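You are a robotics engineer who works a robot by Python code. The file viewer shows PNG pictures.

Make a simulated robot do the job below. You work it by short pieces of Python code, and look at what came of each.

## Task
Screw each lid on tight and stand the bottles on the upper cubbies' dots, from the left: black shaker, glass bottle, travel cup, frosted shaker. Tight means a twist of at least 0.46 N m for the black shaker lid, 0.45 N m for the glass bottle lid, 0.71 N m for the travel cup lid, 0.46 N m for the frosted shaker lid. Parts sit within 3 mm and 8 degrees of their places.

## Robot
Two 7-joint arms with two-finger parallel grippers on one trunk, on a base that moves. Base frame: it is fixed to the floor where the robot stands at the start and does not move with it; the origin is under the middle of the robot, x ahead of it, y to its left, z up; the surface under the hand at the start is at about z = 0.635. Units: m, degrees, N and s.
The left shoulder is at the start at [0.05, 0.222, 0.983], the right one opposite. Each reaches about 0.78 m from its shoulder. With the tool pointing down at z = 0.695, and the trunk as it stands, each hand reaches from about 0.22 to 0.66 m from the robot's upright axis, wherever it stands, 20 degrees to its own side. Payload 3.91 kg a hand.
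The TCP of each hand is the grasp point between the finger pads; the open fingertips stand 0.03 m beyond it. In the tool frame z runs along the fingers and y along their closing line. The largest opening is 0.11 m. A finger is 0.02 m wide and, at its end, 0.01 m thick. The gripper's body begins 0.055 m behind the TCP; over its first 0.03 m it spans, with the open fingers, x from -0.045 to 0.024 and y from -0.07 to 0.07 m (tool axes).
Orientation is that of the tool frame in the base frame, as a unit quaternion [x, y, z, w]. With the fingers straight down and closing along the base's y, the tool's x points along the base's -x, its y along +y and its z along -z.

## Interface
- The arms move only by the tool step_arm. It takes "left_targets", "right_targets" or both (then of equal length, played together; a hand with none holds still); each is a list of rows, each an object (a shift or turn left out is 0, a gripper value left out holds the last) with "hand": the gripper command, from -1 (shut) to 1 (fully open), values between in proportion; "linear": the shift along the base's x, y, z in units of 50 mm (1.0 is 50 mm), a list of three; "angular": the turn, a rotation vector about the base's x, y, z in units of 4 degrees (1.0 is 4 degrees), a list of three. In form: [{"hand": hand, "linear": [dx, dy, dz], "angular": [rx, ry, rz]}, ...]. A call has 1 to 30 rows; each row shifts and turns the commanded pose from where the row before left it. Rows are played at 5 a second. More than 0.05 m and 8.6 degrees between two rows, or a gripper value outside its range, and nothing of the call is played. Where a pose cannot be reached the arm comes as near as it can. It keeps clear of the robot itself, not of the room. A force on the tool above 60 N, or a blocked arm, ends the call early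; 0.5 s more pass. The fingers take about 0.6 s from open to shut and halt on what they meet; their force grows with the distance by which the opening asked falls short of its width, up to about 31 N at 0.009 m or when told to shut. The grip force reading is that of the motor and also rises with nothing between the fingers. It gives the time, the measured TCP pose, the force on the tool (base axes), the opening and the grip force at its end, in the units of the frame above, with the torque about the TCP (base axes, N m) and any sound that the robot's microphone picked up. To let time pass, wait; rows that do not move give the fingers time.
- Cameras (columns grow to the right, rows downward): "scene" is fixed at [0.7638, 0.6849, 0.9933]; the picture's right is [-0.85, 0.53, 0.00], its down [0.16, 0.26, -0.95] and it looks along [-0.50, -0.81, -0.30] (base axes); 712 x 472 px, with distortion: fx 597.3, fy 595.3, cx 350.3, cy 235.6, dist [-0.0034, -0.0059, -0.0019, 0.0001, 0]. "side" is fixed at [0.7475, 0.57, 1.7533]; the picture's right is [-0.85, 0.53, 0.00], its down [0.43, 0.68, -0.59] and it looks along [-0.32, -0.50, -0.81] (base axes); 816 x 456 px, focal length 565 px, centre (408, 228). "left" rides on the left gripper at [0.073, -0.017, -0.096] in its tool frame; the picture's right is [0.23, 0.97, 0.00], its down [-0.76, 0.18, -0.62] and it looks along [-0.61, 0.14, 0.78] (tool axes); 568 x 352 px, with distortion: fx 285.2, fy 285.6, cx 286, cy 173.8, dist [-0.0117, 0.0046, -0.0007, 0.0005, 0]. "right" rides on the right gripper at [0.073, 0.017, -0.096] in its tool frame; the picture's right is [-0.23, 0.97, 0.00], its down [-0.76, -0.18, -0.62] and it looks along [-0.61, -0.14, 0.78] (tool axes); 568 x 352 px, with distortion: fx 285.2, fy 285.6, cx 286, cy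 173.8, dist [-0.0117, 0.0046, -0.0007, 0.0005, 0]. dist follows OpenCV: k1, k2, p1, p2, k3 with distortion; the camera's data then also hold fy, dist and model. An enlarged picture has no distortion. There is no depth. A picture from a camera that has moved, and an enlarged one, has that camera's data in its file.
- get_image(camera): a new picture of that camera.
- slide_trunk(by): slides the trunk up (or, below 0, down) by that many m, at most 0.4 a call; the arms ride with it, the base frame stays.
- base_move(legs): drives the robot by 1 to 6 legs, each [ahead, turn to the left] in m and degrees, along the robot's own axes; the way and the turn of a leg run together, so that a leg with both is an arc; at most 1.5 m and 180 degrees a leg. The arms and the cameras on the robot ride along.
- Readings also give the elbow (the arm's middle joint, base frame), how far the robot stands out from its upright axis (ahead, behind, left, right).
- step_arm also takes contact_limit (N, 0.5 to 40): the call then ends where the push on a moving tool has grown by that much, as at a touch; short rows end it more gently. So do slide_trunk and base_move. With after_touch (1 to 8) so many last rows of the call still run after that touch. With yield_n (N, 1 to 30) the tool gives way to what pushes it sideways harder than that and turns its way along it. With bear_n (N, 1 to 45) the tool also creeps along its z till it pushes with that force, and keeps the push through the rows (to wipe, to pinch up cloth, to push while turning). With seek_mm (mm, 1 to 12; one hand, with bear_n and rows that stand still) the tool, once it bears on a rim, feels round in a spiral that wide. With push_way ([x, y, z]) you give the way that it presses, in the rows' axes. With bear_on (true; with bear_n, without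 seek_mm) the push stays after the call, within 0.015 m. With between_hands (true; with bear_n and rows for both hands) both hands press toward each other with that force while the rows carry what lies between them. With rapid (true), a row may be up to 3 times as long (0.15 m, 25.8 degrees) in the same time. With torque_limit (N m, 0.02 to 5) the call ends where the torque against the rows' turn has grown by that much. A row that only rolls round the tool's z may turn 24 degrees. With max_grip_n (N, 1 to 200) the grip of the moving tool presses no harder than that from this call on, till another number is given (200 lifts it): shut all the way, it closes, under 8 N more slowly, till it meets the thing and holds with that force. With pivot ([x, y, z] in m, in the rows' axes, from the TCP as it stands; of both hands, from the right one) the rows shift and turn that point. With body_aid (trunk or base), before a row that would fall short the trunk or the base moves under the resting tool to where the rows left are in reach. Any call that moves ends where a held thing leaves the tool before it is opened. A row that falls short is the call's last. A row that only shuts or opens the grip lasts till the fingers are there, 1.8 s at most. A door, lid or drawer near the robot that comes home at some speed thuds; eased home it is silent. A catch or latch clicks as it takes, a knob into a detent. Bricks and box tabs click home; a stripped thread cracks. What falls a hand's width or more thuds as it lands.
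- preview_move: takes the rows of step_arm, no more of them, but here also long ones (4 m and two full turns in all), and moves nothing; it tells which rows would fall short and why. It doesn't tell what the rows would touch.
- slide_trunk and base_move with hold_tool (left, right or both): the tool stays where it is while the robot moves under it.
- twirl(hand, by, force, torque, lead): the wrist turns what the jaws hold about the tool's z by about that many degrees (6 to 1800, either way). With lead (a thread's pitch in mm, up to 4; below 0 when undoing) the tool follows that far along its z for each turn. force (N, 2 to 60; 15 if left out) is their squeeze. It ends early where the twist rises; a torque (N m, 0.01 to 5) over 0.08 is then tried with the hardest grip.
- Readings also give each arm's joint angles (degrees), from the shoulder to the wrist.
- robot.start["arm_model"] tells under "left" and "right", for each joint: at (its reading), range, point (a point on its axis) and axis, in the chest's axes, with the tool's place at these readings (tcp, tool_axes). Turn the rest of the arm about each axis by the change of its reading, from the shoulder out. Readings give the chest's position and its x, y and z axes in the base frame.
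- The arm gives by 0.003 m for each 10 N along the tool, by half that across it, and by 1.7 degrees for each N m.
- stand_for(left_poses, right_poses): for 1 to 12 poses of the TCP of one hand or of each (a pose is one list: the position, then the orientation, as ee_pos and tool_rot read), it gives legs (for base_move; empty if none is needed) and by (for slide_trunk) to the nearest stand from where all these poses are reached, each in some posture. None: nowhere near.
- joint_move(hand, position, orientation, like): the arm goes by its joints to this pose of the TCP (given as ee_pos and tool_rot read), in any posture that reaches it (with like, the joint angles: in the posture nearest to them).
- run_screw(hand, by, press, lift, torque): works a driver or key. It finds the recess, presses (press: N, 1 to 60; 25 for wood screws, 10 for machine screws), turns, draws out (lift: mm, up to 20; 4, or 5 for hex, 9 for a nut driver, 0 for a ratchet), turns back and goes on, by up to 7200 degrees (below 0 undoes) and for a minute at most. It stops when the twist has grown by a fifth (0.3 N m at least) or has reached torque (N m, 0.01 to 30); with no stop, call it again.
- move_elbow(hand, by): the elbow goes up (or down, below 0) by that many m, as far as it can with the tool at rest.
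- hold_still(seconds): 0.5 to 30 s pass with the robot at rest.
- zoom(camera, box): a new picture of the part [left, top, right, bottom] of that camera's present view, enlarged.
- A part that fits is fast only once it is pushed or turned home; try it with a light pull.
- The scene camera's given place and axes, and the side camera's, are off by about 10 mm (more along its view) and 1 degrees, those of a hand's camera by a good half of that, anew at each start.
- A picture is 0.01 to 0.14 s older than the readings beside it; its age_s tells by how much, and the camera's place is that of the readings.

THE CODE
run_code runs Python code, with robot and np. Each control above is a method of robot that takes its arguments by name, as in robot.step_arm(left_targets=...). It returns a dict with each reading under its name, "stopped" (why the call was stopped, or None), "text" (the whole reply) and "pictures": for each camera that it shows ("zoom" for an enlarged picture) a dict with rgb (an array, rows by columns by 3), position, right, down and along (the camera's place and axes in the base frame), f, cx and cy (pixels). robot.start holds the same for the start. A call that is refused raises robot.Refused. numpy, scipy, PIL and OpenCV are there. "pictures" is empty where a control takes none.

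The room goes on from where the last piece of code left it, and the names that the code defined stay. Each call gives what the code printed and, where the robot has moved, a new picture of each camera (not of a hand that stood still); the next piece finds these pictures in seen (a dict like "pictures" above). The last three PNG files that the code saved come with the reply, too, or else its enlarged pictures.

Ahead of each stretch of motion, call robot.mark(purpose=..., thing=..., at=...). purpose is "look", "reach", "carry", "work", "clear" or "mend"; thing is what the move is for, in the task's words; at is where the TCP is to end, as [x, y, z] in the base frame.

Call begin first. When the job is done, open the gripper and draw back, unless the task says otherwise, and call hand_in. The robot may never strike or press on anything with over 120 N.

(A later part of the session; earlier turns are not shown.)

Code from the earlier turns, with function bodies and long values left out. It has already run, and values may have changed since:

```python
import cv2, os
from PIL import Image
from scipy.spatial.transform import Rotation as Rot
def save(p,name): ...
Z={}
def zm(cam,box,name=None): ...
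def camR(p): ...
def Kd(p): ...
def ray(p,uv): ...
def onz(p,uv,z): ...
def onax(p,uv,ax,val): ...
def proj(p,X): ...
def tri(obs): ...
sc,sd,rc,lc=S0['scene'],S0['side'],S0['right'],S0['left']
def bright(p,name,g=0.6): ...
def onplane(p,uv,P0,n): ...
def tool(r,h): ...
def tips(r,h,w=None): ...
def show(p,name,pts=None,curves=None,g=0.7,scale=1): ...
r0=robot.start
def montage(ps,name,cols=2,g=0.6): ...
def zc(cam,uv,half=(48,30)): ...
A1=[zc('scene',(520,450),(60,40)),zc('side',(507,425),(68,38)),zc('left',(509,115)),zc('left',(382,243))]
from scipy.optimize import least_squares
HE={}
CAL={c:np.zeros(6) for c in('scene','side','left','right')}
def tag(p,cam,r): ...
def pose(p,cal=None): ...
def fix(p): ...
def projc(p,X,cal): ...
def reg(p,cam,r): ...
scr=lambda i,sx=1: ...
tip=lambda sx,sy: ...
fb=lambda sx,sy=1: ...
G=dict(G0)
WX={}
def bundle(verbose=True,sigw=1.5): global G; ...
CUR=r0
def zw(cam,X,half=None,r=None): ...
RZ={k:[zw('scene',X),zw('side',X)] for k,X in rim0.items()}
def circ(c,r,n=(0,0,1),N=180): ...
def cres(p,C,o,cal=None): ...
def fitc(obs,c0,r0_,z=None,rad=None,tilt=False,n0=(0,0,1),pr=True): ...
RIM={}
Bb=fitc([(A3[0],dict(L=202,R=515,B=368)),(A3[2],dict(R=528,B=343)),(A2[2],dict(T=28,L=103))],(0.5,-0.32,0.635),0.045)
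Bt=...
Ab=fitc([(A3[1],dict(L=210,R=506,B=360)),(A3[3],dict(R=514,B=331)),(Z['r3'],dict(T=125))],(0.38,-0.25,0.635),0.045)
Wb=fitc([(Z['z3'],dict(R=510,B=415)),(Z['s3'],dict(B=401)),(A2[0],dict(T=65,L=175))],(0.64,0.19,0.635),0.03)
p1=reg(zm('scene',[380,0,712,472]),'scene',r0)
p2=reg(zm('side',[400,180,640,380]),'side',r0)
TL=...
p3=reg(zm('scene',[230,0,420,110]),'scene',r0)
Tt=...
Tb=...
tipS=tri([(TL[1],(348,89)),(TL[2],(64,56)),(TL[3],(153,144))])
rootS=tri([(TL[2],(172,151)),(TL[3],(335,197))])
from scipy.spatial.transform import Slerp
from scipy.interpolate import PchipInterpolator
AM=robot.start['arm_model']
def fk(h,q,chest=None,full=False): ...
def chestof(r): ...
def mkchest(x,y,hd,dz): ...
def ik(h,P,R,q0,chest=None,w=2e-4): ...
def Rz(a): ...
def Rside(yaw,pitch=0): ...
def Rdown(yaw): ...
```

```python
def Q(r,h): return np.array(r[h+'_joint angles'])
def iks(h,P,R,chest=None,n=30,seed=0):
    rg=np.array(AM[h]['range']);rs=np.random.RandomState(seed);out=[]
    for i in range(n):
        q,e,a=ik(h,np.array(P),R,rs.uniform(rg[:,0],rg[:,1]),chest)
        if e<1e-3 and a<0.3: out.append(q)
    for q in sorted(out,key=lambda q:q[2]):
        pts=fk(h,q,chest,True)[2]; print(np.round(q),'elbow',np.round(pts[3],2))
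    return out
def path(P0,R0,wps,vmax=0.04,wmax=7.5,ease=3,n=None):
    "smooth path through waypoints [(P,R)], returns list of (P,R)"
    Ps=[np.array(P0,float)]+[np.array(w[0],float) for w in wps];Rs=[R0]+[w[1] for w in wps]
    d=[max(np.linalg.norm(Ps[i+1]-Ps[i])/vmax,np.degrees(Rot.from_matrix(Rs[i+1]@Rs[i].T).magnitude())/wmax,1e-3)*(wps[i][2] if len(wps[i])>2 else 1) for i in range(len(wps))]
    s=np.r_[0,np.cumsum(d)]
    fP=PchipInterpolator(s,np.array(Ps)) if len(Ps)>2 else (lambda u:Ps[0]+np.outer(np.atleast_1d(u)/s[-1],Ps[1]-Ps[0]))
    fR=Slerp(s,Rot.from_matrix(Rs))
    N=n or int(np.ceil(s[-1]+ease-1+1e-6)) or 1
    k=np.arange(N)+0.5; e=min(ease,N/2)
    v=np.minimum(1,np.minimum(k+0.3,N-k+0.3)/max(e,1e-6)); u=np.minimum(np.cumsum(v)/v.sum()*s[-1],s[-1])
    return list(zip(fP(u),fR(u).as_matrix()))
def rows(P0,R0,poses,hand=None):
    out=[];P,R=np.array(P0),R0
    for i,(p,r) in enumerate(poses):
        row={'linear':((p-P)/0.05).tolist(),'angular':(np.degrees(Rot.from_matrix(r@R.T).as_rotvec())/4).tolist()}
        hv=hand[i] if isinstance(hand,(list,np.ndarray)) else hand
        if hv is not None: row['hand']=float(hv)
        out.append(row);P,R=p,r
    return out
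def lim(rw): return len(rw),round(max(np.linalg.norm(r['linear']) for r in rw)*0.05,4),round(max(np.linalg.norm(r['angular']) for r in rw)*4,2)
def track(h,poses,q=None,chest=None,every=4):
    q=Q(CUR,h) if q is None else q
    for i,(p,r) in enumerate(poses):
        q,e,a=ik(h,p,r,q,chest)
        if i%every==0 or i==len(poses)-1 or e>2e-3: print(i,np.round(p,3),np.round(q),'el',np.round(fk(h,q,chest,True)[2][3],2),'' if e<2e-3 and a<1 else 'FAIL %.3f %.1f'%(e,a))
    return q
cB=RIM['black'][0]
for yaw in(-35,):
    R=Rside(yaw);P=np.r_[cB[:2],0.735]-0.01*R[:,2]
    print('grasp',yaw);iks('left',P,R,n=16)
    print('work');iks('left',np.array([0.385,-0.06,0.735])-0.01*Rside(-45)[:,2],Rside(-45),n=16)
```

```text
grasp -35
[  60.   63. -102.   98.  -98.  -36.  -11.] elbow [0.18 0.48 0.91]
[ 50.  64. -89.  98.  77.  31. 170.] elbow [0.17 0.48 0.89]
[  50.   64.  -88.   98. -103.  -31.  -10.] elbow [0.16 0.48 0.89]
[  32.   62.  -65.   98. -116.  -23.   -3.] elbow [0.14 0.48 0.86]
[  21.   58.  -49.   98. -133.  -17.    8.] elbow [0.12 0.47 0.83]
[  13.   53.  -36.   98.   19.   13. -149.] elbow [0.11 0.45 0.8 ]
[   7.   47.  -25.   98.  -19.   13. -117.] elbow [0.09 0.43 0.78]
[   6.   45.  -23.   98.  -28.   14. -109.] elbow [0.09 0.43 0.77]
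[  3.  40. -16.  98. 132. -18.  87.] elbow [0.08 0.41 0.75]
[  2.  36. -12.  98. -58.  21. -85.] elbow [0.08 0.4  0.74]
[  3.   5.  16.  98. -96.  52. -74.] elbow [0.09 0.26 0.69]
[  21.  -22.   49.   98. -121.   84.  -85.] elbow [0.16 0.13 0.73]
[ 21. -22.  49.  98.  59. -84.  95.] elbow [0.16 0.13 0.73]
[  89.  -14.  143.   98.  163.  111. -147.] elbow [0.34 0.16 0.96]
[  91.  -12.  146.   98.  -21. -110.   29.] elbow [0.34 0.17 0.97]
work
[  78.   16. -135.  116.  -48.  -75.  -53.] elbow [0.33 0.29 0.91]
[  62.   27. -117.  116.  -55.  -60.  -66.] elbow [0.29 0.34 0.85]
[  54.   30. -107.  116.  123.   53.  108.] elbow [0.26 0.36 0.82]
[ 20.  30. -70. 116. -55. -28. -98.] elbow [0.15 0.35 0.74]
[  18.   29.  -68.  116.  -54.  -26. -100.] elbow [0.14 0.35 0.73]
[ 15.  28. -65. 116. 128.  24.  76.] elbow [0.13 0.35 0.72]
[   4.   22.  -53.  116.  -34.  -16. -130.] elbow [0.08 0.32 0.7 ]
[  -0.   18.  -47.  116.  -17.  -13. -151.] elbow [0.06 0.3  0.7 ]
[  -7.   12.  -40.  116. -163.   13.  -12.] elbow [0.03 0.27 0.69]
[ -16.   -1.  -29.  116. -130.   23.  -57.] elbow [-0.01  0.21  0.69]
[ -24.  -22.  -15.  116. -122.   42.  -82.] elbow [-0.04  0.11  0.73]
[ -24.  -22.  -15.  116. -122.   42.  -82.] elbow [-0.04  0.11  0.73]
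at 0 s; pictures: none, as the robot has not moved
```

```python
P_,R_=tool(r0,'right')
print('cam box',(onax(p3,[(274,88),(302,40),(308,110),(213,45)],1,P_[1]+0.03)-P_)@R_)
P_,R_=tool(r0,'left')
print('motor',(onax(p3,[(365,157),(365,30)],1,P_[1]+0.02)-P_)@R_)
# furniture frame
e=onz(sd,[(420,247),(345,95)],0.635); C0=WX['corner'].copy();C0[2]=0
e2=onz(Z['r2'],[(0,43),(568,20)],0.635); e3=onz(Z['l3'],[(20,0)],0.635);e4=onz(Z['s1'],[(440,2),(660,452)],0.635)
E=np.vstack([C0,e,e2,e3,e4])[:,:2]; cf=np.polyfit(E[:,1],E[:,0],1); print(E,cf,np.polyval(cf,E[:,1])-E[:,0])
FY=-np.degrees(np.arctan(cf[0])); FN=Rz(FY)[:,0]; FU=-Rz(FY)[:,1]; print('furniture yaw',FY)
def F(u,w,z): return C0+u*FU+w*FN+[0,0,z]
def toF(X): d=np.array(X)-C0; return np.stack([d@FU,d@FN,d[...,2]],-1)
OBS={'black':[RIM['black'][0][:2],0.042,0.635,0.79],'glass':[RIM['glass'][0][:2],0.041,0.635,0.784],'travel':[RIM['travel'][0][:2],0.041,0.635,0.798],'frost':[RIM['frost'][0][:2],0.041,0.635,0.762],
'lidB':[Bb[0][:2],0.046,0.635,0.682],'lidA':[Ab[0][:2],0.045,0.635,0.68],'lidW':[Wb[0][:2],0.037,0.635,0.67],'lidT':[np.array([0.501,-0.03]),0.047,0.635,0.70],'strap':[np.array([0.488,-0.10]),0.025,0.635,0.675]}
leaves=[tri([(RZ['frost'][0],(560,293)),(RZ['frost'][1],(560,194))]),tri([(RZ['frost'][0],(382,160)),(RZ['frost'][1],(403,112))]),tri([(RZ['frost'][0],(26,161)),(RZ['frost'][1],(118,148))]),tri([(RZ['travel'][0],(190,347)),(RZ['travel'][1],(269,264))]),tri([(RZ['travel'][0],(221,72)),(RZ['travel'][1],(273,150))]),tri([(RZ['travel'][0],(468,81)),(Z['c3'],(392,277))])]
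for l in leaves: print('leaf',l)
print('pot',fitc([(Z['z1'],dict(R=352,B=283)),(RZ['frost'][1],dict(L=352,R=636,B=248))],(0.35,-0.66,0.64),0.06,z=0.637))
for k,v in OBS.items(): print(k,toF(np.r_[v[0],0.635]))
```

```text
cam box [[ 0.0572  0.0299 -0.1062]
 [ 0.0736  0.0299 -0.129 ]
 [ 0.0761  0.0298 -0.0963]
 [ 0.0245  0.03   -0.1252]]
motor [[-0.0468  0.02   -0.0535]
 [-0.046   0.02   -0.0926]]
[[ 0.398   0.3882]
 [ 0.3167 -0.0545]
 [ 0.2143 -0.62  ]
 [ 0.1811 -0.7456]
 [ 0.2318 -0.4871]
 [ 0.3214 -0.0134]
 [ 0.1955 -0.6829]
 [ 0.3025 -0.1086]] [0.1883 0.3249] [-0.0001 -0.0021 -0.0062  0.0034  0.0014  0.0009  0.0008  0.002 ]
furniture yaw -10.665646297833185
leaf (array([ 0.3871, -0.4966,  0.732 ]), array([0.0001, 0.0001]))
leaf (array([ 0.4373, -0.5266,  0.7796]), array([0.0004, 0.0004]))
leaf (array([ 0.5479, -0.5636,  0.7844]), array([0.0003, 0.0003]))
leaf (array([ 0.3468, -0.4697,  0.7554]), array([0.0004, 0.0004]))
leaf (array([ 0.3513, -0.4224,  0.8554]), array([0.0043, 0.0043]))
leaf (array([ 0.2156, -0.5147,  0.834 ]), array([0., 0.]))
c [ 0.3669 -0.64    0.637 ] dia 0.1348 n  res [-1.6  1.3 -0.1  1.  -0.5]
pot (array([ 0.3669, -0.64  ,  0.637 ]), np.float64(0.06742421439273213), array([0., 0., 1.]))
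black [0.1411 0.1556 0.635 ]
glass [0.2563 0.0703 0.635 ]
travel [0.8075 0.0588 0.635 ]
frost [0.8405 0.2267 0.635 ]
lidB [0.6785 0.2352 0.635 ]
lidA [0.6294 0.0971 0.635 ]
lidW [0.1462 0.2806 0.635 ]
lidT [0.3919 0.1786 0.635 ]
strap [0.4631 0.1787 0.635 ]
at 0 s; pictures: none, as the robot has not moved
```

```python
def boxpts(x,y,z,d=0.01):
    g=np.meshgrid(*[np.linspace(a,b,max(2,int(np.ceil((b-a)/d))+1)) for a,b in(x,y,z)]);return np.stack([v.ravel() for v in g],1)
def handpts(h,w):
    sg=1 if h=='right' else -1
    f=[boxpts((-.01,.01),(w/2,w/2+.011),(0,.03),.005),boxpts((-.012,.012),(w/2,w/2+.017),(-.055,0),.006)]
    f+= [a*[1,-1,1] for a in f]
    return {'finger':np.vstack(f),'body':np.vstack([boxpts((-.024,.024),(-.058,.058),(-.11,-.055)),boxpts((-.047,-.024),(-.022,.022),(-.095,-.053)),boxpts((-.035,.035),(-.035,.035),(-.15,-.11))]),
      'cam':boxpts((.055,.10),(sg*.017-.022,sg*.017+.022),(-.13,-.092))}
OBS['plant']=[np.array([0.367,-0.66]),0.16,0.72,0.95];OBS['pot']=[np.array([0.367,-0.64]),0.085,0.635,0.78]
SHELF=0.35;DIV=[0.009,0.34,0.657,0.975,1.29]
def dbox(X,lo,hi):
    d=np.maximum(np.maximum(np.array(lo)-X,X-np.array(hi)),0);return np.linalg.norm(d,axis=1)
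def dists(X,rad=0,skip=()):
    o={}
    for k,(c,r,z0,z1) in OBS.items():
        if k in skip: continue
        dr=np.linalg.norm(X[:,:2]-c,axis=1)-r;dz=np.maximum(z0-X[:,2],X[:,2]-z1)
        o[k]=(np.where((dr<0)&(dz<0),np.maximum(dr,dz),np.hypot(np.maximum(dr,0),np.maximum(dz,0)))-rad).min()
    Xf=toF(X)
    if 'top' not in skip:o['top']=(dbox(Xf,(0,0,0.615),(2,0.39,0.635))-rad).min()
    if 'shelf' not in skip:o['shelf']=(dbox(Xf,(0,0,SHELF-0.02),(2,0.39,SHELF))-rad).min()
    o['div']=min((dbox(Xf,(u-0.01,0,0),(u+0.01,0.39,0.62))-rad).min() for u in DIV)
    o['wall']=(0.385-Xf[:,1]-rad).min()
    return o
def clear(h,poses,w=0.11,skip=(),q=None,chest=None,thr=0.03,held=None,arm=True):
    best={};q=Q(CUR,h) if q is None else q
    for i,(p,r) in enumerate(poses):
        parts={k:(p+v@r.T,0) for k,v in handpts(h,w[i] if isinstance(w,list) else w).items()}
        if held is not None: parts['held']=(p+held@r.T,0)
        if arm:
            q,e,a=ik(h,p,r,q,chest);pts=fk(h,q,chest,True)[2]
            parts['fore']=(np.linspace(pts[3],pts[5],10),0.05)
        for k,(X,rad) in parts.items():
            for o,d in dists(X,rad,skip).items():
                if d<best.get((k,o),(9,))[0]: best[(k,o)]=(d,i)
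    print(h,'clear:',[(k,o,round(float(d),3),i) for (k,o),(d,i) in sorted(best.items(),key=lambda t:t[1][0]) if d<thr])
def prev(**kw):
    r=robot.preview_move(**kw);print(r['text'][:900]);return r
PL,RL=tool(CUR,'left');PR,RR=tool(CUR,'right')
RgL=Rside(-35);gB=np.r_[cB[:2],0.735]-0.008*RgL[:,2]
wl=[(np.array([0.385,0.20,0.93]),Rdown(85)@Rot.from_euler('y',0,degrees=True).as_matrix()),(np.array([0.42,0.29,0.82]),Rside(-42,35)),(gB-0.085*RgL[:,2]+[0,0,0.005],RgL),(gB,RgL,1.3)]
pl=path(PL,RL,wl,wmax=8.2);print(lim(rows(PL,RL,pl)));track('left',pl);clear('left',pl)
```

```text
(29, np.float64(0.0311), np.float64(8.21))
0 [0.342 0.008 0.959] [102.  15. -71. 102. -73. 109. -85.] el [0.34 0.28 1.05] 
4 [0.358 0.087 0.954] [102.  30. -72. 109. -72. 109. -65.] el [0.31 0.35 1.04] 
8 [0.375 0.162 0.941] [101.  44. -74. 112. -73. 109. -44.] el [0.27 0.41 1.03] 
12 [0.39  0.219 0.921] [ 98.  59. -74. 114. -76. 100. -29.] el [0.22 0.47 1.01] 
16 [0.404 0.269 0.875] [ 86.  83. -75. 121. -76.  67. -28.] el [0.11 0.52 0.99] 
20 [0.422 0.29  0.815] [ 74.  94. -89. 123. -72.  22. -30.] el [0.05 0.52 0.98] 
24 [0.448 0.274 0.74 ] [  -1.   71.  -35.  107.   48.   26. -171.] el [0.06 0.5  0.87] 
28 [0.518 0.225 0.735] [  19.   57.  -45.   98.   40.   16. -167.] el [0.12 0.46 0.82] 
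left clear: [('finger', 'black', 0.013, 27), ('body', 'black', 0.019, 28), ('finger', 'glass', 0.027, 28)]
at 0 s; pictures: none, as the robot has not moved
```

```python
cLB=Bb[0].copy();RgR=Rdown(79.6);gLB=np.r_[cLB[:2],0.6685]
wr=[(np.array([0.44,-0.335,0.90]),Rdown(55)),(gLB+[0,0,0.11],RgR),(gLB+[0,0,0.05],RgR)]
pr_=path(PR,RR,wr,n=len(pl));print(lim(rows(PR,RR,pr_)));track('right',pr_,every=7);clear('right',pr_+[(gLB,RgR)])
r=prev(left_targets=rows(PL,RL,pl,1),right_targets=rows(PR,RR,pr_,1));print({k:v for k,v in r.items() if k!='text'})
```

```text
(29, np.float64(0.0218), np.float64(3.47))
0 [ 0.286 -0.385  0.947] [ 21. 122.  -8. 121. 124. -88.  21.] el [ 0.01 -0.48  1.14] 
7 [ 0.353 -0.36   0.938] [ -5. 125.  12. 111. 124. -82.   1.] el [ 0.09 -0.46  1.15] 
14 [ 0.421 -0.34   0.911] [-27. 131.  24. 100. 125. -77. -23.] el [ 0.16 -0.44  1.16] 
21 [ 0.492 -0.324  0.828] [-50. 138.  32.  86. 123. -67. -49.] el [ 0.24 -0.41  1.12] 
28 [ 0.504 -0.322  0.718] [-65. 142.  30.  81. 123. -53. -58.] el [ 0.28 -0.4   1.07] 
right clear: [('finger', 'top', 0.003, 29), ('finger', 'lidB', 0.009, 29), ('finger', 'div', 0.019, 29), ('cam', 'frost', 0.021, 29)]
left hand would fall short: row 23 (row 23: the arm can't take that pose from this posture; short by 0.013 m and 4.0 degrees; another posture of the arm reaches the last pose; with body_aid the robot looks for a place from which the rows are in reach)
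{'stopped': None, 'left hand would fall short': "row 23 (row 23: the arm can't take that pose from this posture; short by 0.013 m and 4.0 degrees; another posture of the arm reaches the last pose; with body_aid the robot looks for a place from which the rows are in reach)", 'pictures': {}}
at 0 s; pictures: scene, side
```

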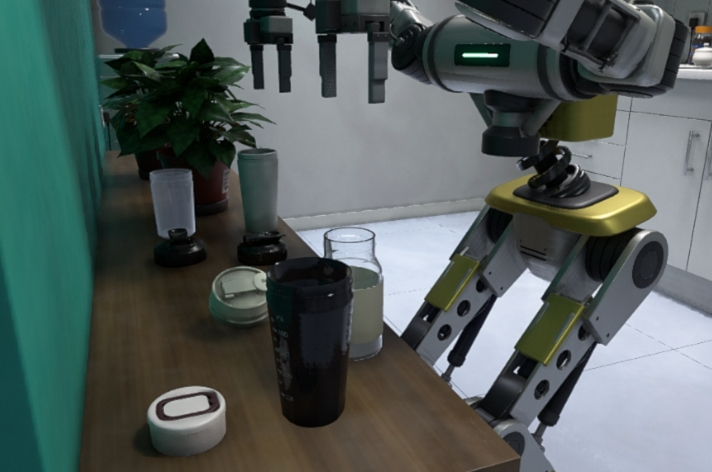

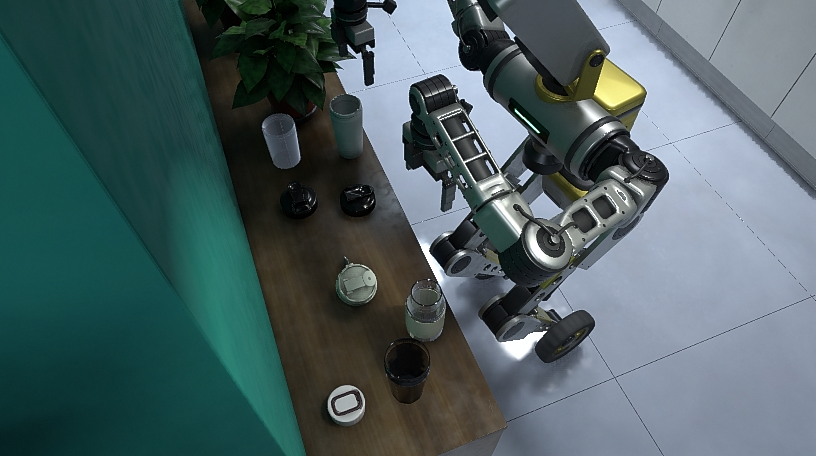

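```python
def jpath(h,qs,N=None,chest=None,ease=3,vmax=0.042,wmax=8.0):
    qs=np.array(qs,float);s=np.r_[0,np.cumsum(np.abs(np.diff(qs,axis=0)).max(1)+1e-6)]
    f=PchipInterpolator(s,qs) if len(qs)>2 else (lambda u:qs[0]+np.outer(u/s[-1],qs[1]-qs[0]))
    u=np.linspace(0,s[-1],200);ps=[fk(h,q,chest) for q in f(u)]
    return ps,f(u)
def retime(ps,N=None,ease=3,vmax=0.042,wmax=8.0,endease=None):
    d=[max(np.linalg.norm(b[0]-a[0])/vmax,np.degrees(Rot.from_matrix(b[1]@a[1].T).magnitude())/wmax,1e-6)*(b[2] if len(b)>2 else 1) for a,b in zip(ps[:-1],ps[1:])]
    s=np.r_[0,np.cumsum(d)];ee=ease if endease is None else endease
    N=N or max(1,int(np.ceil(s[-1]+(ease+ee)/2-0.6)));k=np.arange(N)+0.5
    v=np.minimum(1,np.minimum((k+0.3)/max(min(ease,N/2),1e-6),(N-k+0.3)/max(min(ee,N/2),1e-6)));u=np.minimum(np.cumsum(v)/v.sum()*s[-1],s[-1])
    P=np.stack([np.interp(u,s,np.array([p[0][i] for p in ps])) for i in range(3)],1)
    return list(zip(P,Slerp(s,Rot.from_matrix([p[1] for p in ps]))(u).as_matrix()))
def line(a,b,n=30,slow=1):
    S=Slerp([0,1],Rot.from_matrix([a[1],b[1]]));return [(a[0]+(b[0]-a[0])*t,S(t).as_matrix(),slow) for t in np.linspace(0,1,n+1)[1:]]
pre=gB-0.09*RgL[:,2]+[0,0,0.012]
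qp,e,a=ik('left',pre,RgL,np.array([60,70,-102,110,-85,-36,-20.]));print(qp,e,a)
qm=(Q(CUR,'left')+qp)/2+np.array([4,6,0,2,0,0,0])
ps,_=jpath('left',[Q(CUR,'left'),qm,qp]);ps=[(PL,RL)]+ps[2:]+line((pre,RgL),(gB,RgL),slow=1.5)
pl=retime(ps);print(lim(rows(PL,RL,pl)));track('left',pl,every=3);clear('left',pl)
pr_=path(PR,RR,wr,n=len(pl))
r=prev(left_targets=rows(PL,RL,pl,1),right_targets=rows(PR,RR,pr_,1))
```

```text
[  60.106    78.5133 -106.8662  108.5363 -106.8888  -40.8403   -6.2551] 4.161077490097585e-08 2.5816032048831e-05
(26, np.float64(0.0366), np.float64(7.83))
0 [0.345 0.001 0.957] [101.  14. -71. 102. -74. 108. -86.] el [0.34 0.28 1.05] 
3 [0.382 0.004 0.934] [ 95.  21. -70. 103. -80.  97. -78.] el [0.33 0.31 1.02] 
6 [0.428 0.016 0.908] [ 87.  30. -68. 105. -87.  83. -68.] el [0.32 0.35 0.98] 
9 [0.473 0.042 0.88 ] [ 77.  39. -66. 106. -93.  68. -59.] el [0.29 0.39 0.94] 
12 [0.51  0.085 0.85 ] [ 65.  48. -62. 107. -99.  50. -49.] el [0.25 0.43 0.9 ] 
15 [0.526 0.144 0.814] [  50.   57.  -58.  108. -100.   27.  -41.] el [0.19 0.46 0.88] 
18 [0.503 0.216 0.775] [ 16.  60. -33. 108. -72.  11. -65.] el [0.11 0.48 0.84] 
21 [0.456 0.269 0.745] [-14.  39.   3. 107. -54.  26. -88.] el [0.01 0.41 0.76] 
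24 [0.512 0.229 0.736] [  1.  36. -10.  99. -59.  22. -85.] el [0.07 0.39 0.74] 
25 [0.518 0.225 0.735] [  2.  36. -12.  98. -60.  21. -84.] el [0.08 0.39 0.74] 
left clear: [('body', 'black', -0.01, 16), ('finger', 'black', -0.005, 18), ('finger', 'glass', -0.001, 15), ('body', 'glass', 0.018, 15)]
every row is in reach
at 0 s; pictures: scene, side
```

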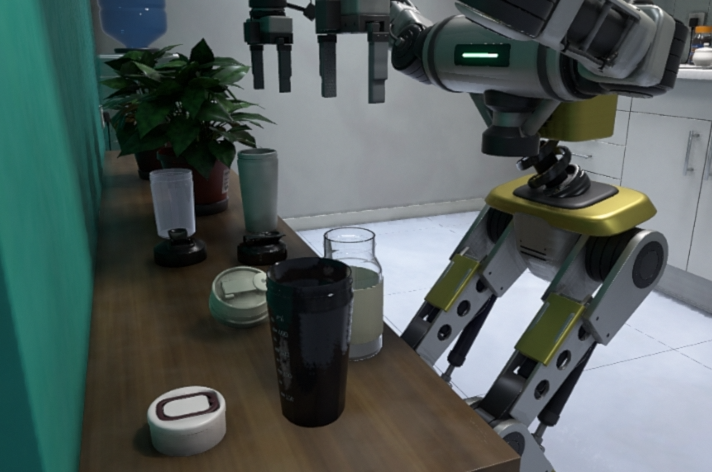

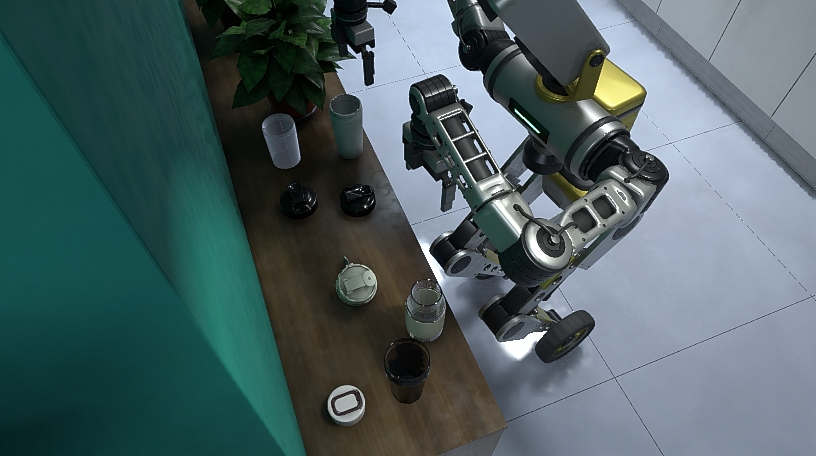

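```python
def spl(Ps,ts,n=100):
    return PchipInterpolator(ts,np.array(Ps,float))(np.linspace(0,1,n))
def rsl(Rs,ts,n=100):
    return Slerp(ts,Rot.from_matrix(Rs))(np.linspace(0,1,n)).as_matrix()
import io,contextlib
def ok(**kw):
    return robot.preview_move(**kw)['text'][:400]
for mid,Rm in(((0.40,0.19,0.90),None),((0.42,0.20,0.895),None)):
    Ps=spl([PL,mid,(0.43,0.283,0.80),pre],[0,0.5,0.8,1]);Rs=rsl([RL,RgL,RgL],[0,0.95,1])
    ps=list(zip(Ps,Rs))+line((pre,RgL),(gB,RgL),slow=1.6)
    pl=retime(ps);print(lim(rows(PL,RL,pl)));track('left',pl,every=3);clear('left',pl)
    pr_=path(PR,RR,wr,n=len(pl))
    print(ok(left_targets=rows(PL,RL,pl,1),right_targets=rows(PR,RR,pr_,1)))
```

```text
(26, np.float64(0.0265), np.float64(7.86))
0 [0.343 0.007 0.959] [101.  15. -70. 102. -73. 108. -86.] el [0.34 0.28 1.05] 
3 [0.358 0.056 0.953] [ 94.  31. -64. 110. -72. 100. -81.] el [0.31 0.36 1.01] 
6 [0.375 0.112 0.937] [ 83.  50. -58. 115. -69.  86. -79.] el [0.25 0.44 0.97] 
9 [0.392 0.164 0.914] [ 69.  68. -54. 118. -62.  68. -83.] el [0.17 0.49 0.95] 
12 [0.407 0.216 0.883] [ 54.  83. -55. 117. -44.  47. -96.] el [0.1  0.52 0.96] 
15 [0.422 0.27  0.831] [  41.   89.  -62.  112.   -6.   35. -128.] el [0.07 0.52 0.97] 
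18 [0.434 0.283 0.784] [  30.   85.  -65.  110.   38.   31. -162.] el [0.08 0.52 0.95] 
21 [0.46  0.266 0.745] [   1.   68.  -34.  107.   45.   23. -169.] el [0.07 0.49 0.86] 
24 [0.513 0.229 0.736] [  17.   57.  -44.   99.   39.   16. -166.] el [0.11 0.47 0.82] 
25 [0.518 0.225 0.735] [  18.   56.  -44.   98.   39.   16. -165.] el [0.12 0.46 0.82] 
left clear: [('finger', 'black', 0.013, 23), ('body', 'black', 0.019, 25), ('finger', 'glass', 0.027, 23)]
every row is in reach
(26, np.float64(0.0266), np.float64(7.87))
0 [0.344 0.007 0.959] [101.  15. -70. 102. -73. 108. -87.] el [0.34 0.28 1.05] 
3 [0.371 0.062 0.952] [ 94.  32. -65. 108. -72. 100. -84.] el [0.31 0.36 1.01] 
6 [0.397 0.121 0.934] [ 82.  50. -58. 111. -69.  87. -84.] el [0.25 0.44 0.97] 
9 [0.414 0.174 0.909] [ 69.  66. -54. 112. -62.  70. -87.] el [0.18 0.49 0.95] 
12 [0.423 0.224 0.879] [ 54.  80. -54. 112. -44.  49. -97.] el [0.11 0.51 0.95] 
15 [0.427 0.272 0.829] [  39.   88.  -59.  110.   -7.   35. -127.] el [0.08 0.52 0.97] 
18 [0.433 0.283 0.784] [  27.   85.  -62.  110.   38.   31. -162.] el [0.08 0.52 0.95] 
21 [0.46  0.266 0.745] [   1.   68.  -34.  107.   45.   22. -169.] el [0.07 0.49 0.86] 
24 [0.513 0.229 0.736] [  17.   57.  -43.   99.   39.   16. -165.] el [0.11 0.47 0.82] 
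25 [0.518 0.225 0.735] [  18.   56.  -44.   98.   39.   15. -165.] el [0.12 0.46 0.82] 
left clear: [('finger', 'black', 0.013, 23), ('body', 'black', 0.019, 25), ('finger', 'glass', 0.027, 23)]
every row is in reach
at 0 s; pictures: scene, side
```

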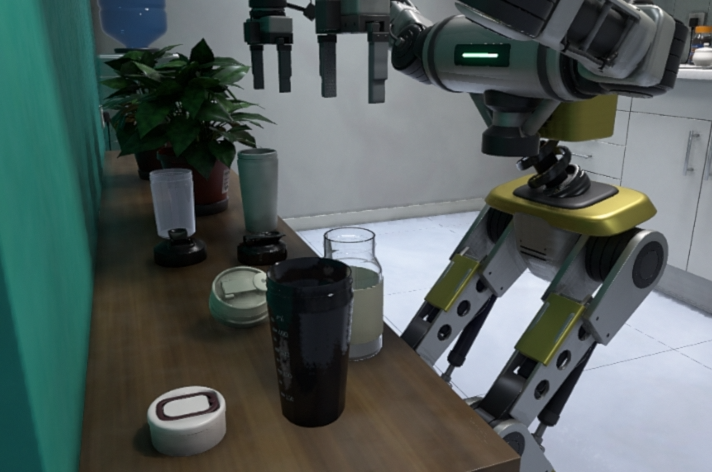

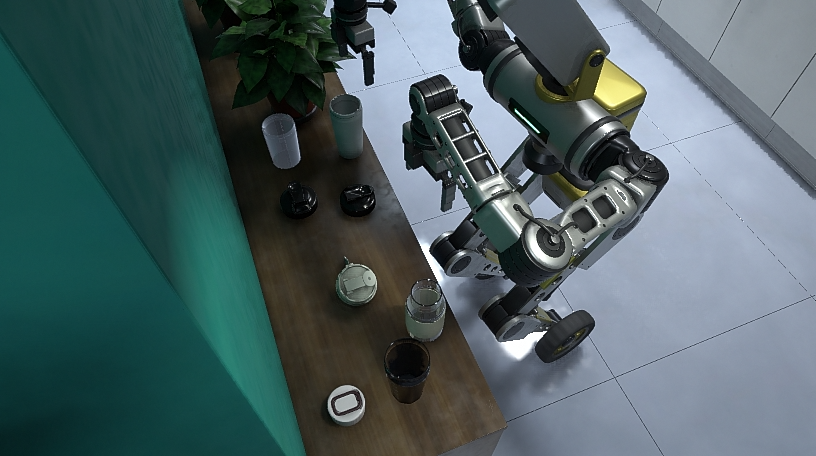

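```python
for tgt in((0.44,0.285,0.80),(0.435,0.29,0.82),(0.43,0.29,0.84)):
    qp,e,a=ik('left',np.array(tgt),RgL,np.array([75,70,-110,110,-95,-30,-15.]));print(np.round(qp),e,a)
    ps,qs=jpath('left',[Q(CUR,'left'),qp]);print(np.round([p[0] for p in ps[::25]],3).tolist());clear('left',ps[::5],arm=False,thr=0.06)
```

```text
[  74.   86. -113.  116. -108.  -34.   -2.] 4.4442059786213544e-08 2.1411412351174645e-05
[[0.341, 0.001, 0.959], [0.384, -0.001, 0.923], [0.428, 0.011, 0.891], [0.466, 0.036, 0.863], [0.494, 0.075, 0.838], [0.507, 0.123, 0.818], [0.501, 0.178, 0.804], [0.478, 0.233, 0.798]]
left clear: [('finger', 'glass', -0.011, 28), ('body', 'black', 0.001, 29), ('finger', 'black', 0.003, 35), ('body', 'glass', 0.012, 27)]
[  75.   90. -110.  119. -111.  -31.    2.] 6.118612856151544e-08 2.975058581729606e-05
[[0.341, 0.001, 0.959], [0.385, 0.003, 0.925], [0.43, 0.017, 0.895], [0.468, 0.046, 0.869], [0.494, 0.086, 0.847], [0.505, 0.135, 0.83], [0.498, 0.189, 0.819], [0.474, 0.242, 0.815]]
left clear: [('finger', 'glass', -0.001, 29), ('body', 'black', 0.017, 29), ('finger', 'black', 0.021, 35), ('body', 'glass', 0.028, 26)]
[  75.   93. -107.  122. -112.  -27.    4.] 7.66519299917738e-08 3.728196529560021e-05
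[[0.341, 0.001, 0.959], [0.385, 0.005, 0.927], [0.429, 0.022, 0.9], [0.466, 0.052, 0.876], [0.491, 0.093, 0.856], [0.501, 0.142, 0.842], [0.493, 0.194, 0.834], [0.468, 0.245, 0.833]]
left clear: [('finger', 'glass', 0.008, 26), ('body', 'black', 0.033, 28), ('finger', 'black', 0.038, 34), ('body', 'glass', 0.041, 26)]
at 0 s; pictures: none, as the robot has not moved
```

```python
LOG=[]
def upd(r):
    global CUR
    CUR=r;LOG.append(r)
    for c,p in r.get('pictures',{}).items():
        if c in CAL: fix(reg(p,c,r))
    return r
def st(r=None,hs=('left','right')):
    r=r or CUR
    print('t',r['time'],'stopped',r['stopped'],'base',r['robot x, y, heading'],'chest',r['chest position'])
    for h in hs:
        P,R=tool(r,h);print(h,P,'z',np.round(R[:,2],3),'x',np.round(R[:,0],3),'w',r[h+'_gripper_width'],'g',r[h+'_grasp_force'],'F',r[h+'_force'],'T',r[h+'_wrist_torque'],'q',r[h+'_joint angles'],'el',r[h+'_elbow'])
    known=set(r0)|{'pictures'}
    for k,v in r.items():
        if k not in known: print('  *',k,v)
def step(**kw):
    r=upd(robot.step_arm(**kw));st();return r
R1=Rside(-42,42);P1=np.array([0.42,0.285,0.835])
ps=list(zip(spl([PL,(0.385,0.17,0.925),P1],[0,0.55,1]),rsl([RL,R1],[0,1])))
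pl=retime(ps);print(lim(rows(PL,RL,pl)));track('left',pl,every=5);clear('left',pl,thr=0.05)
pr_=path(PR,RR,wr,n=len(pl));print(lim(rows(PR,RR,pr_)));clear('right',pr_)
t=ok(left_targets=rows(PL,RL,pl,1),right_targets=rows(PR,RR,pr_,1));print(t)
if t.startswith('every'):
    robot.mark(purpose='reach',thing='black shaker and black shaker lid',at=gB.tolist())
    r=step(left_targets=rows(PL,RL,pl,1),right_targets=rows(PR,RR,pr_,1));print(r['text'][-600:])
    for c in('left','right'):
        if c in r['pictures']:
            P,R=tool(r,c);print(R.T@(r['pictures'][c]['pos0']-P),fk(c,Q(r,c))[0]-P)
```

```text
(21, np.float64(0.019), np.float64(7.62))
0 [0.342 0.006 0.959] [101.  15. -70. 102. -73. 108. -86.] el [0.34 0.28 1.05] 
5 [0.362 0.084 0.95 ] [ 95.  37. -65. 112. -71.  99. -67.] el [0.3  0.39 1.01] 
10 [0.383 0.164 0.927] [ 85.  61. -62. 119. -71.  83. -50.] el [0.21 0.48 0.98] 
15 [0.404 0.235 0.885] [ 74.  82. -64. 123. -74.  59. -34.] el [0.11 0.51 0.98] 
20 [0.42  0.285 0.835] [ 67.  91. -72. 124. -82.  38. -14.] el [0.06 0.52 0.99] 
left clear: []
(21, np.float64(0.0311), np.float64(4.96))
right clear: [('finger', 'lidB', 0.011, 20)]
every row is in reach
t 4.8 stopped None base [0.0027, -0.0023, -0.0] chest [-0.0006, 0.0003, 0.9835]
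left [0.42   0.2838 0.8344] z [ 0.552 -0.496 -0.67 ] x [ 0.498 -0.448  0.742] w 0.1101 g 0.0 F [0.0, 0.4, -0.1] T [0.05, -0.01, 0.0] q [73.7, 91.1, -78.6, 124.5, -82.5, 38.7, -13.5] el [0.0635, 0.5204, 0.9866]
right [ 0.5021 -0.3223  0.7175] z [-0.003  0.    -1.   ] x [-0.183 -0.983  0.   ] w 0.1101 g 0.0 F [0.0, 0.6, 0.1] T [-0.03, 0.02, 0.02] q [-66.8, 139.9, 35.0, 81.4, 117.9, -56.3, -55.5] el [0.2719, -0.4053, 1.0608]
  * left joints allow a turn about the tool's z of [150.0, -180.0]
  * right joints allow a turn about the tool's z of [230.0, -110.0]
0.001]
right_force: [0.0, 0.6, 0.1]
right_wrist_torque: [-0.03, 0.02, 0.02]
right_gripper_width: 0.1101
right_grasp_force: 0.0
right_joint angles: [-66.8, 139.9, 35.0, 81.4, 117.9, -56.3, -55.5]
right_elbow: [0.2719, -0.4053, 1.0608]
left joints allow a turn about the tool's z of: [150.0, -180.0]
right joints allow a turn about the tool's z of: [230.0, -110.0]
trunk travel left (down, up): [-0.225, 0.257]
robot x, y, heading: [0.0027, -0.0023, -0.0]
stands out: [0.574, 0.293, 0.581, 0.477]
chest position: [-0.0006, 0.0003, 0.9835]
chest axes: [[1.0, 0.0, 0.0], [0.0, 1.0, 0.0], [0.0, 0.0, 1.0]]
at 5 s; pictures: scene, right, left, side
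```

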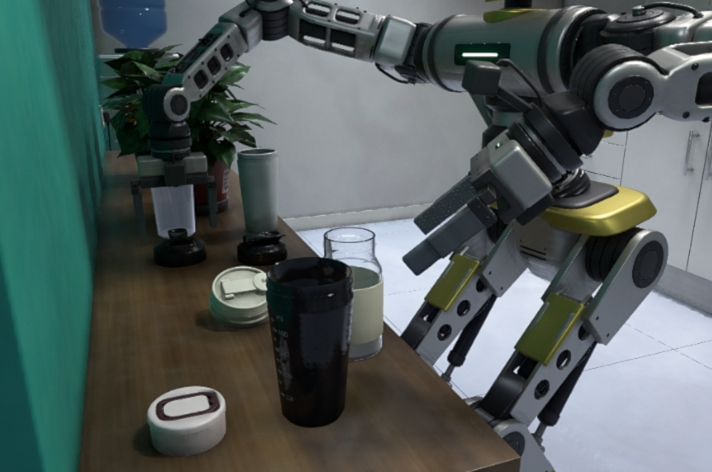

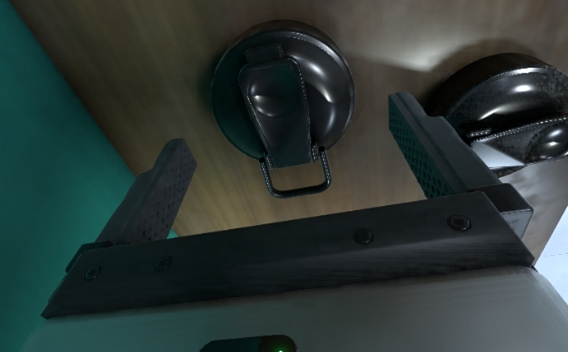

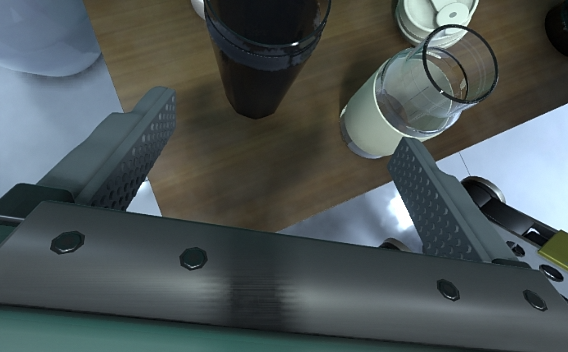

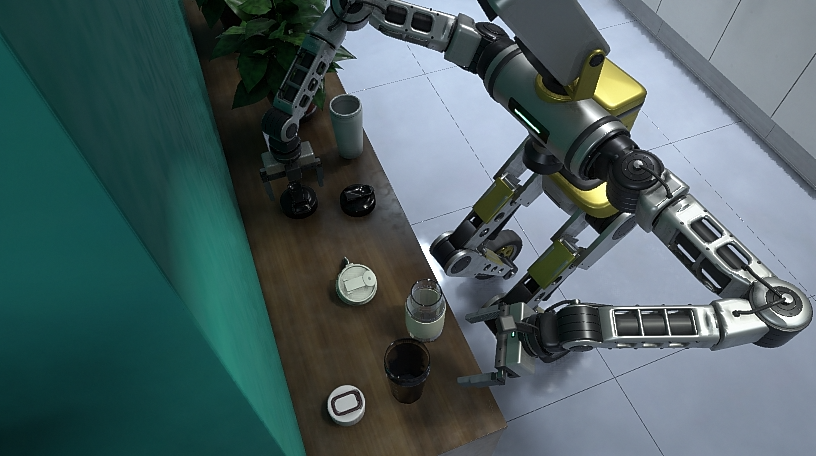

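```python
def gi(cam):
    return fix(reg(dict(robot.get_image(camera=cam)['pictures'][cam]),cam,CUR))
def zb(cam,box): return fix(reg(zm(cam,box),cam,CUR))
def rel():
    for c in('left','right'):
        p=gi(c);P,R=tool(CUR,c);print(c,'cam in tool',R.T@(p['pos0']-P),'rot',np.degrees(Rot.from_matrix((R@HE[c][1]).T@p['R0']).as_rotvec()),'fk-P',fk(c,Q(CUR,c))[0]-P)
rel()
B1=[zb('right',[190,10,380,205]),zb('left',[380,0,520,110])]
show(B1[0],'m1.png',np.array([WX[k] for k in('Btab1','Btab2','Bf1','Bf2')]),[circ(Bb[0],Bb[1]),circ(Bt[0],Bt[1])],g=0.5,scale=2)
show(B1[1],'m2.png',np.array([WX['btn']]),[circ(*RIM['glass'])],scale=2)
B2=[zw('scene',tool(CUR,'left')[0]+[0,0,0.01],(75,50)),zw('side',tool(CUR,'left')[0],(68,38)),zw('scene',tool(CUR,'right')[0]+[0,0,0.01]),zw('side',tool(CUR,'right')[0]+[0,0,0.02])]
def mont2(ps,name,pts=None,curves=None,g=0.6,cols=2):
    out=[]
    for p in ps:
        show(p,'/tmp/_t.png',pts,curves,g);out.append({'rgb':np.array(Image.open('/tmp/_t.png'))})
    montage(out,name,cols,1.0)
def marks(r,h):
    P,R=tool(r,h);w=r[h+'_gripper_width']
    L=[tip(a,b)(G,w) for a in(1,-1) for b in(1,-1)]+[fb(a,b)(G,w) for a in(1,-1) for b in(1,-1)]+[scr(i,s)(G,w) for i in range(4) for s in(1,-1)]
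    return P+np.array(L)@R.T
mont2(B2,'m3.png',np.r_[marks(CUR,'left'),marks(CUR,'right')])
```

```text
left cam in tool [ 0.0718 -0.0165 -0.0962] rot [0.0737 0.0058 0.0055] fk-P [-0.0011  0.0006 -0.0005]
right cam in tool [ 0.073   0.0169 -0.0975] rot [-0.0674 -0.0804 -0.0944] fk-P [0.0003 0.0007 0.0013]
m3.png tile 816 475
at 5 s; pictures: m2.png, _t.png, m3.png
```

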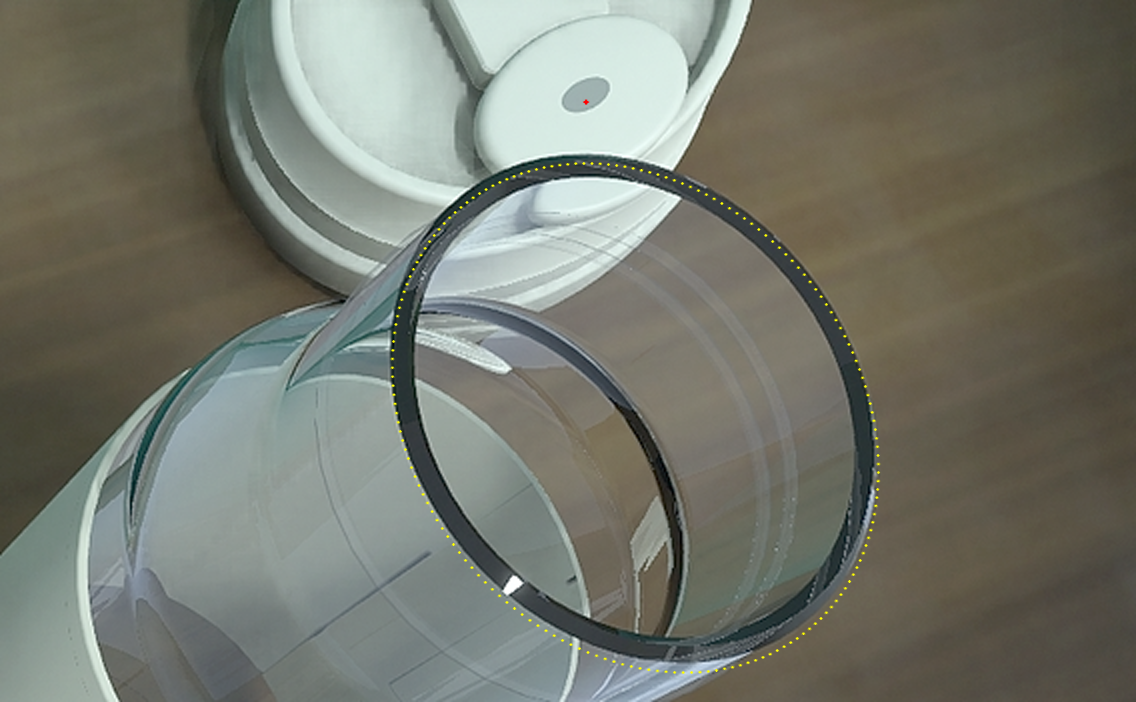

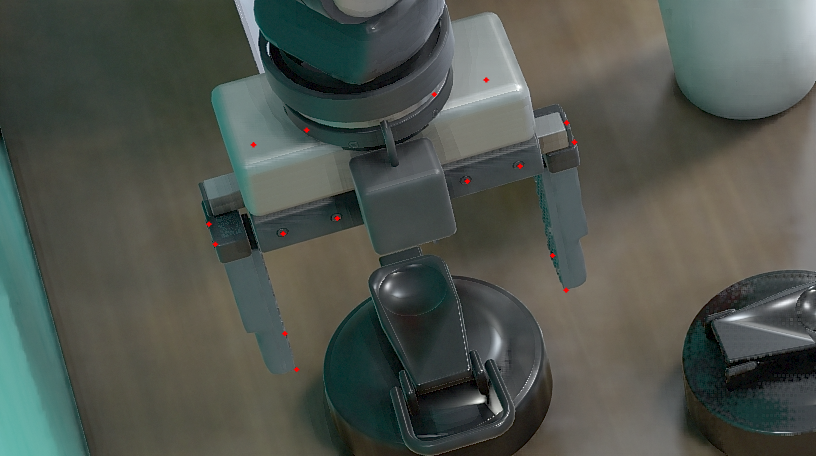

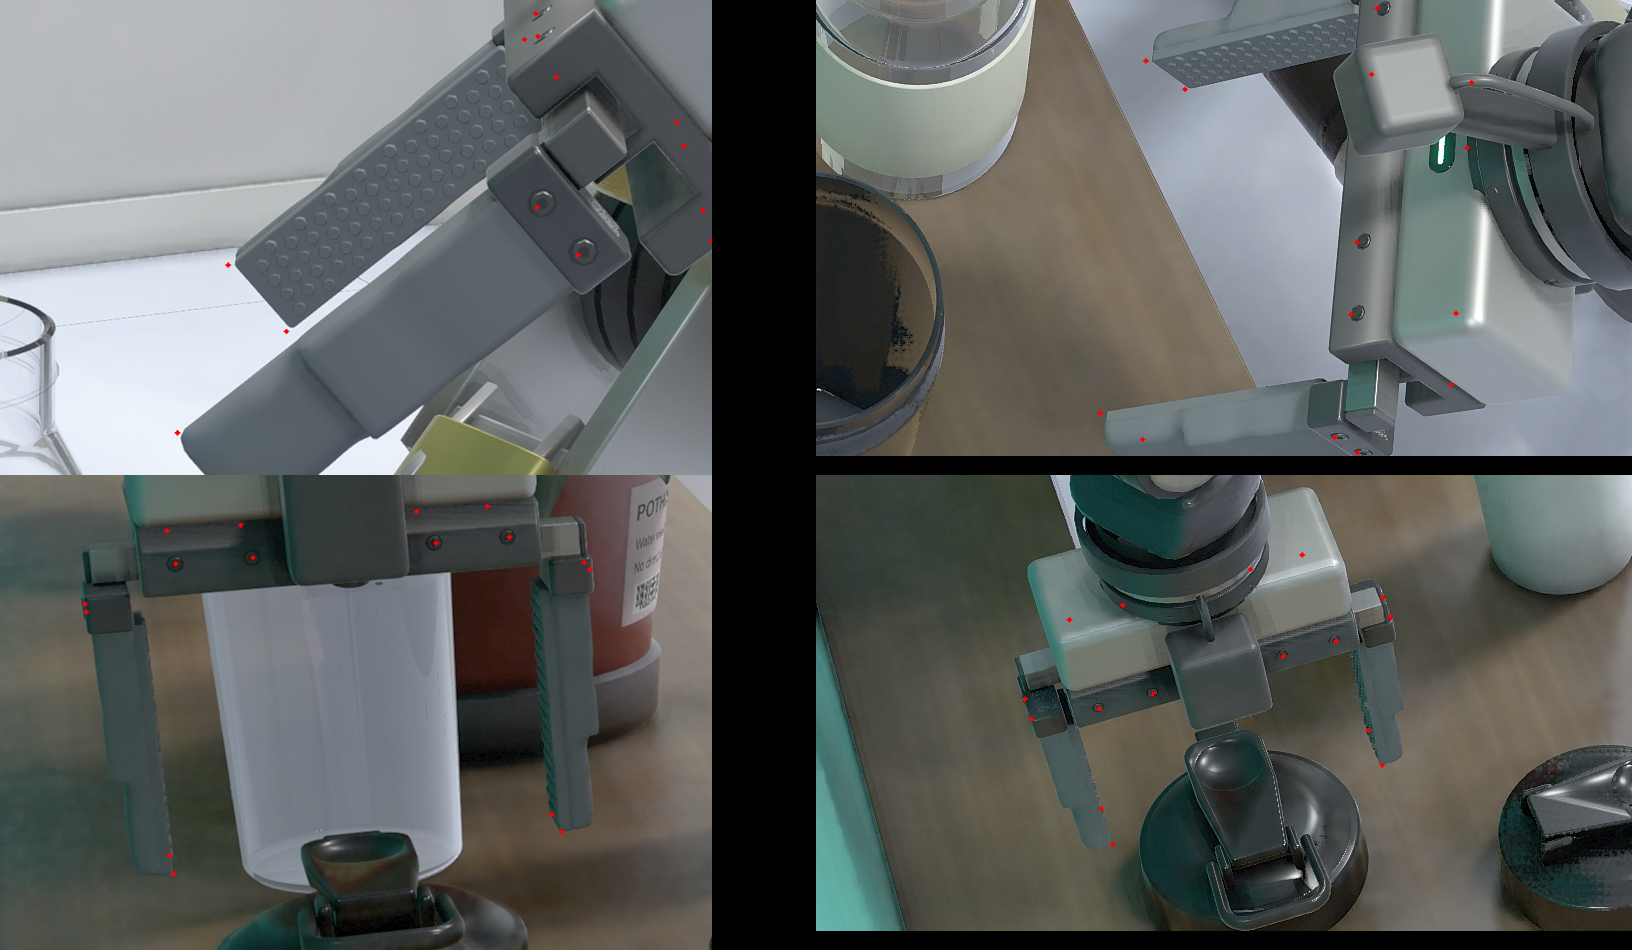

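```python
def draw(p,pts=None,curves=None,g=0.7,scale=1):
    im=(255*(p['rgb']/255.)**g).astype(np.uint8).copy()
    if scale!=1: im=cv2.resize(im,None,fx=scale,fy=scale,interpolation=cv2.INTER_CUBIC)
    f=lambda uv:tuple(np.round(((np.array(uv)+0.5)*scale-0.5)*16).astype(int).tolist())
    if pts is not None:
        for uv in np.atleast_2d(proj(p,pts)):
            if np.all(np.abs(uv)<1e4): cv2.circle(im,f(uv),28,(255,0,0),-1,cv2.LINE_AA,4)
    for c in curves or []:
        for q in proj(p,c)[::2]:
            if np.all(np.abs(q)<1e4): cv2.circle(im,f(q),10,(255,255,0),-1,cv2.LINE_AA,4)
    return im
def show(p,name,pts=None,curves=None,g=0.7,scale=1): Image.fromarray(draw(p,pts,curves,g,scale)).save(name)
def mont2(ps,name,pts=None,curves=None,g=0.6,cols=2): montage([{'rgb':draw(p,pts,curves,g)} for p in ps],name,cols,1.0)
show(B1[0],'m1.png',np.array([WX[k] for k in('Btab1','Btab2','Bf1','Bf2')]),[circ(Bb[0],Bb[1]),circ(Bt[0],Bt[1])],g=0.5,scale=2)
```

```text
at 5 s; pictures: m1.png
```

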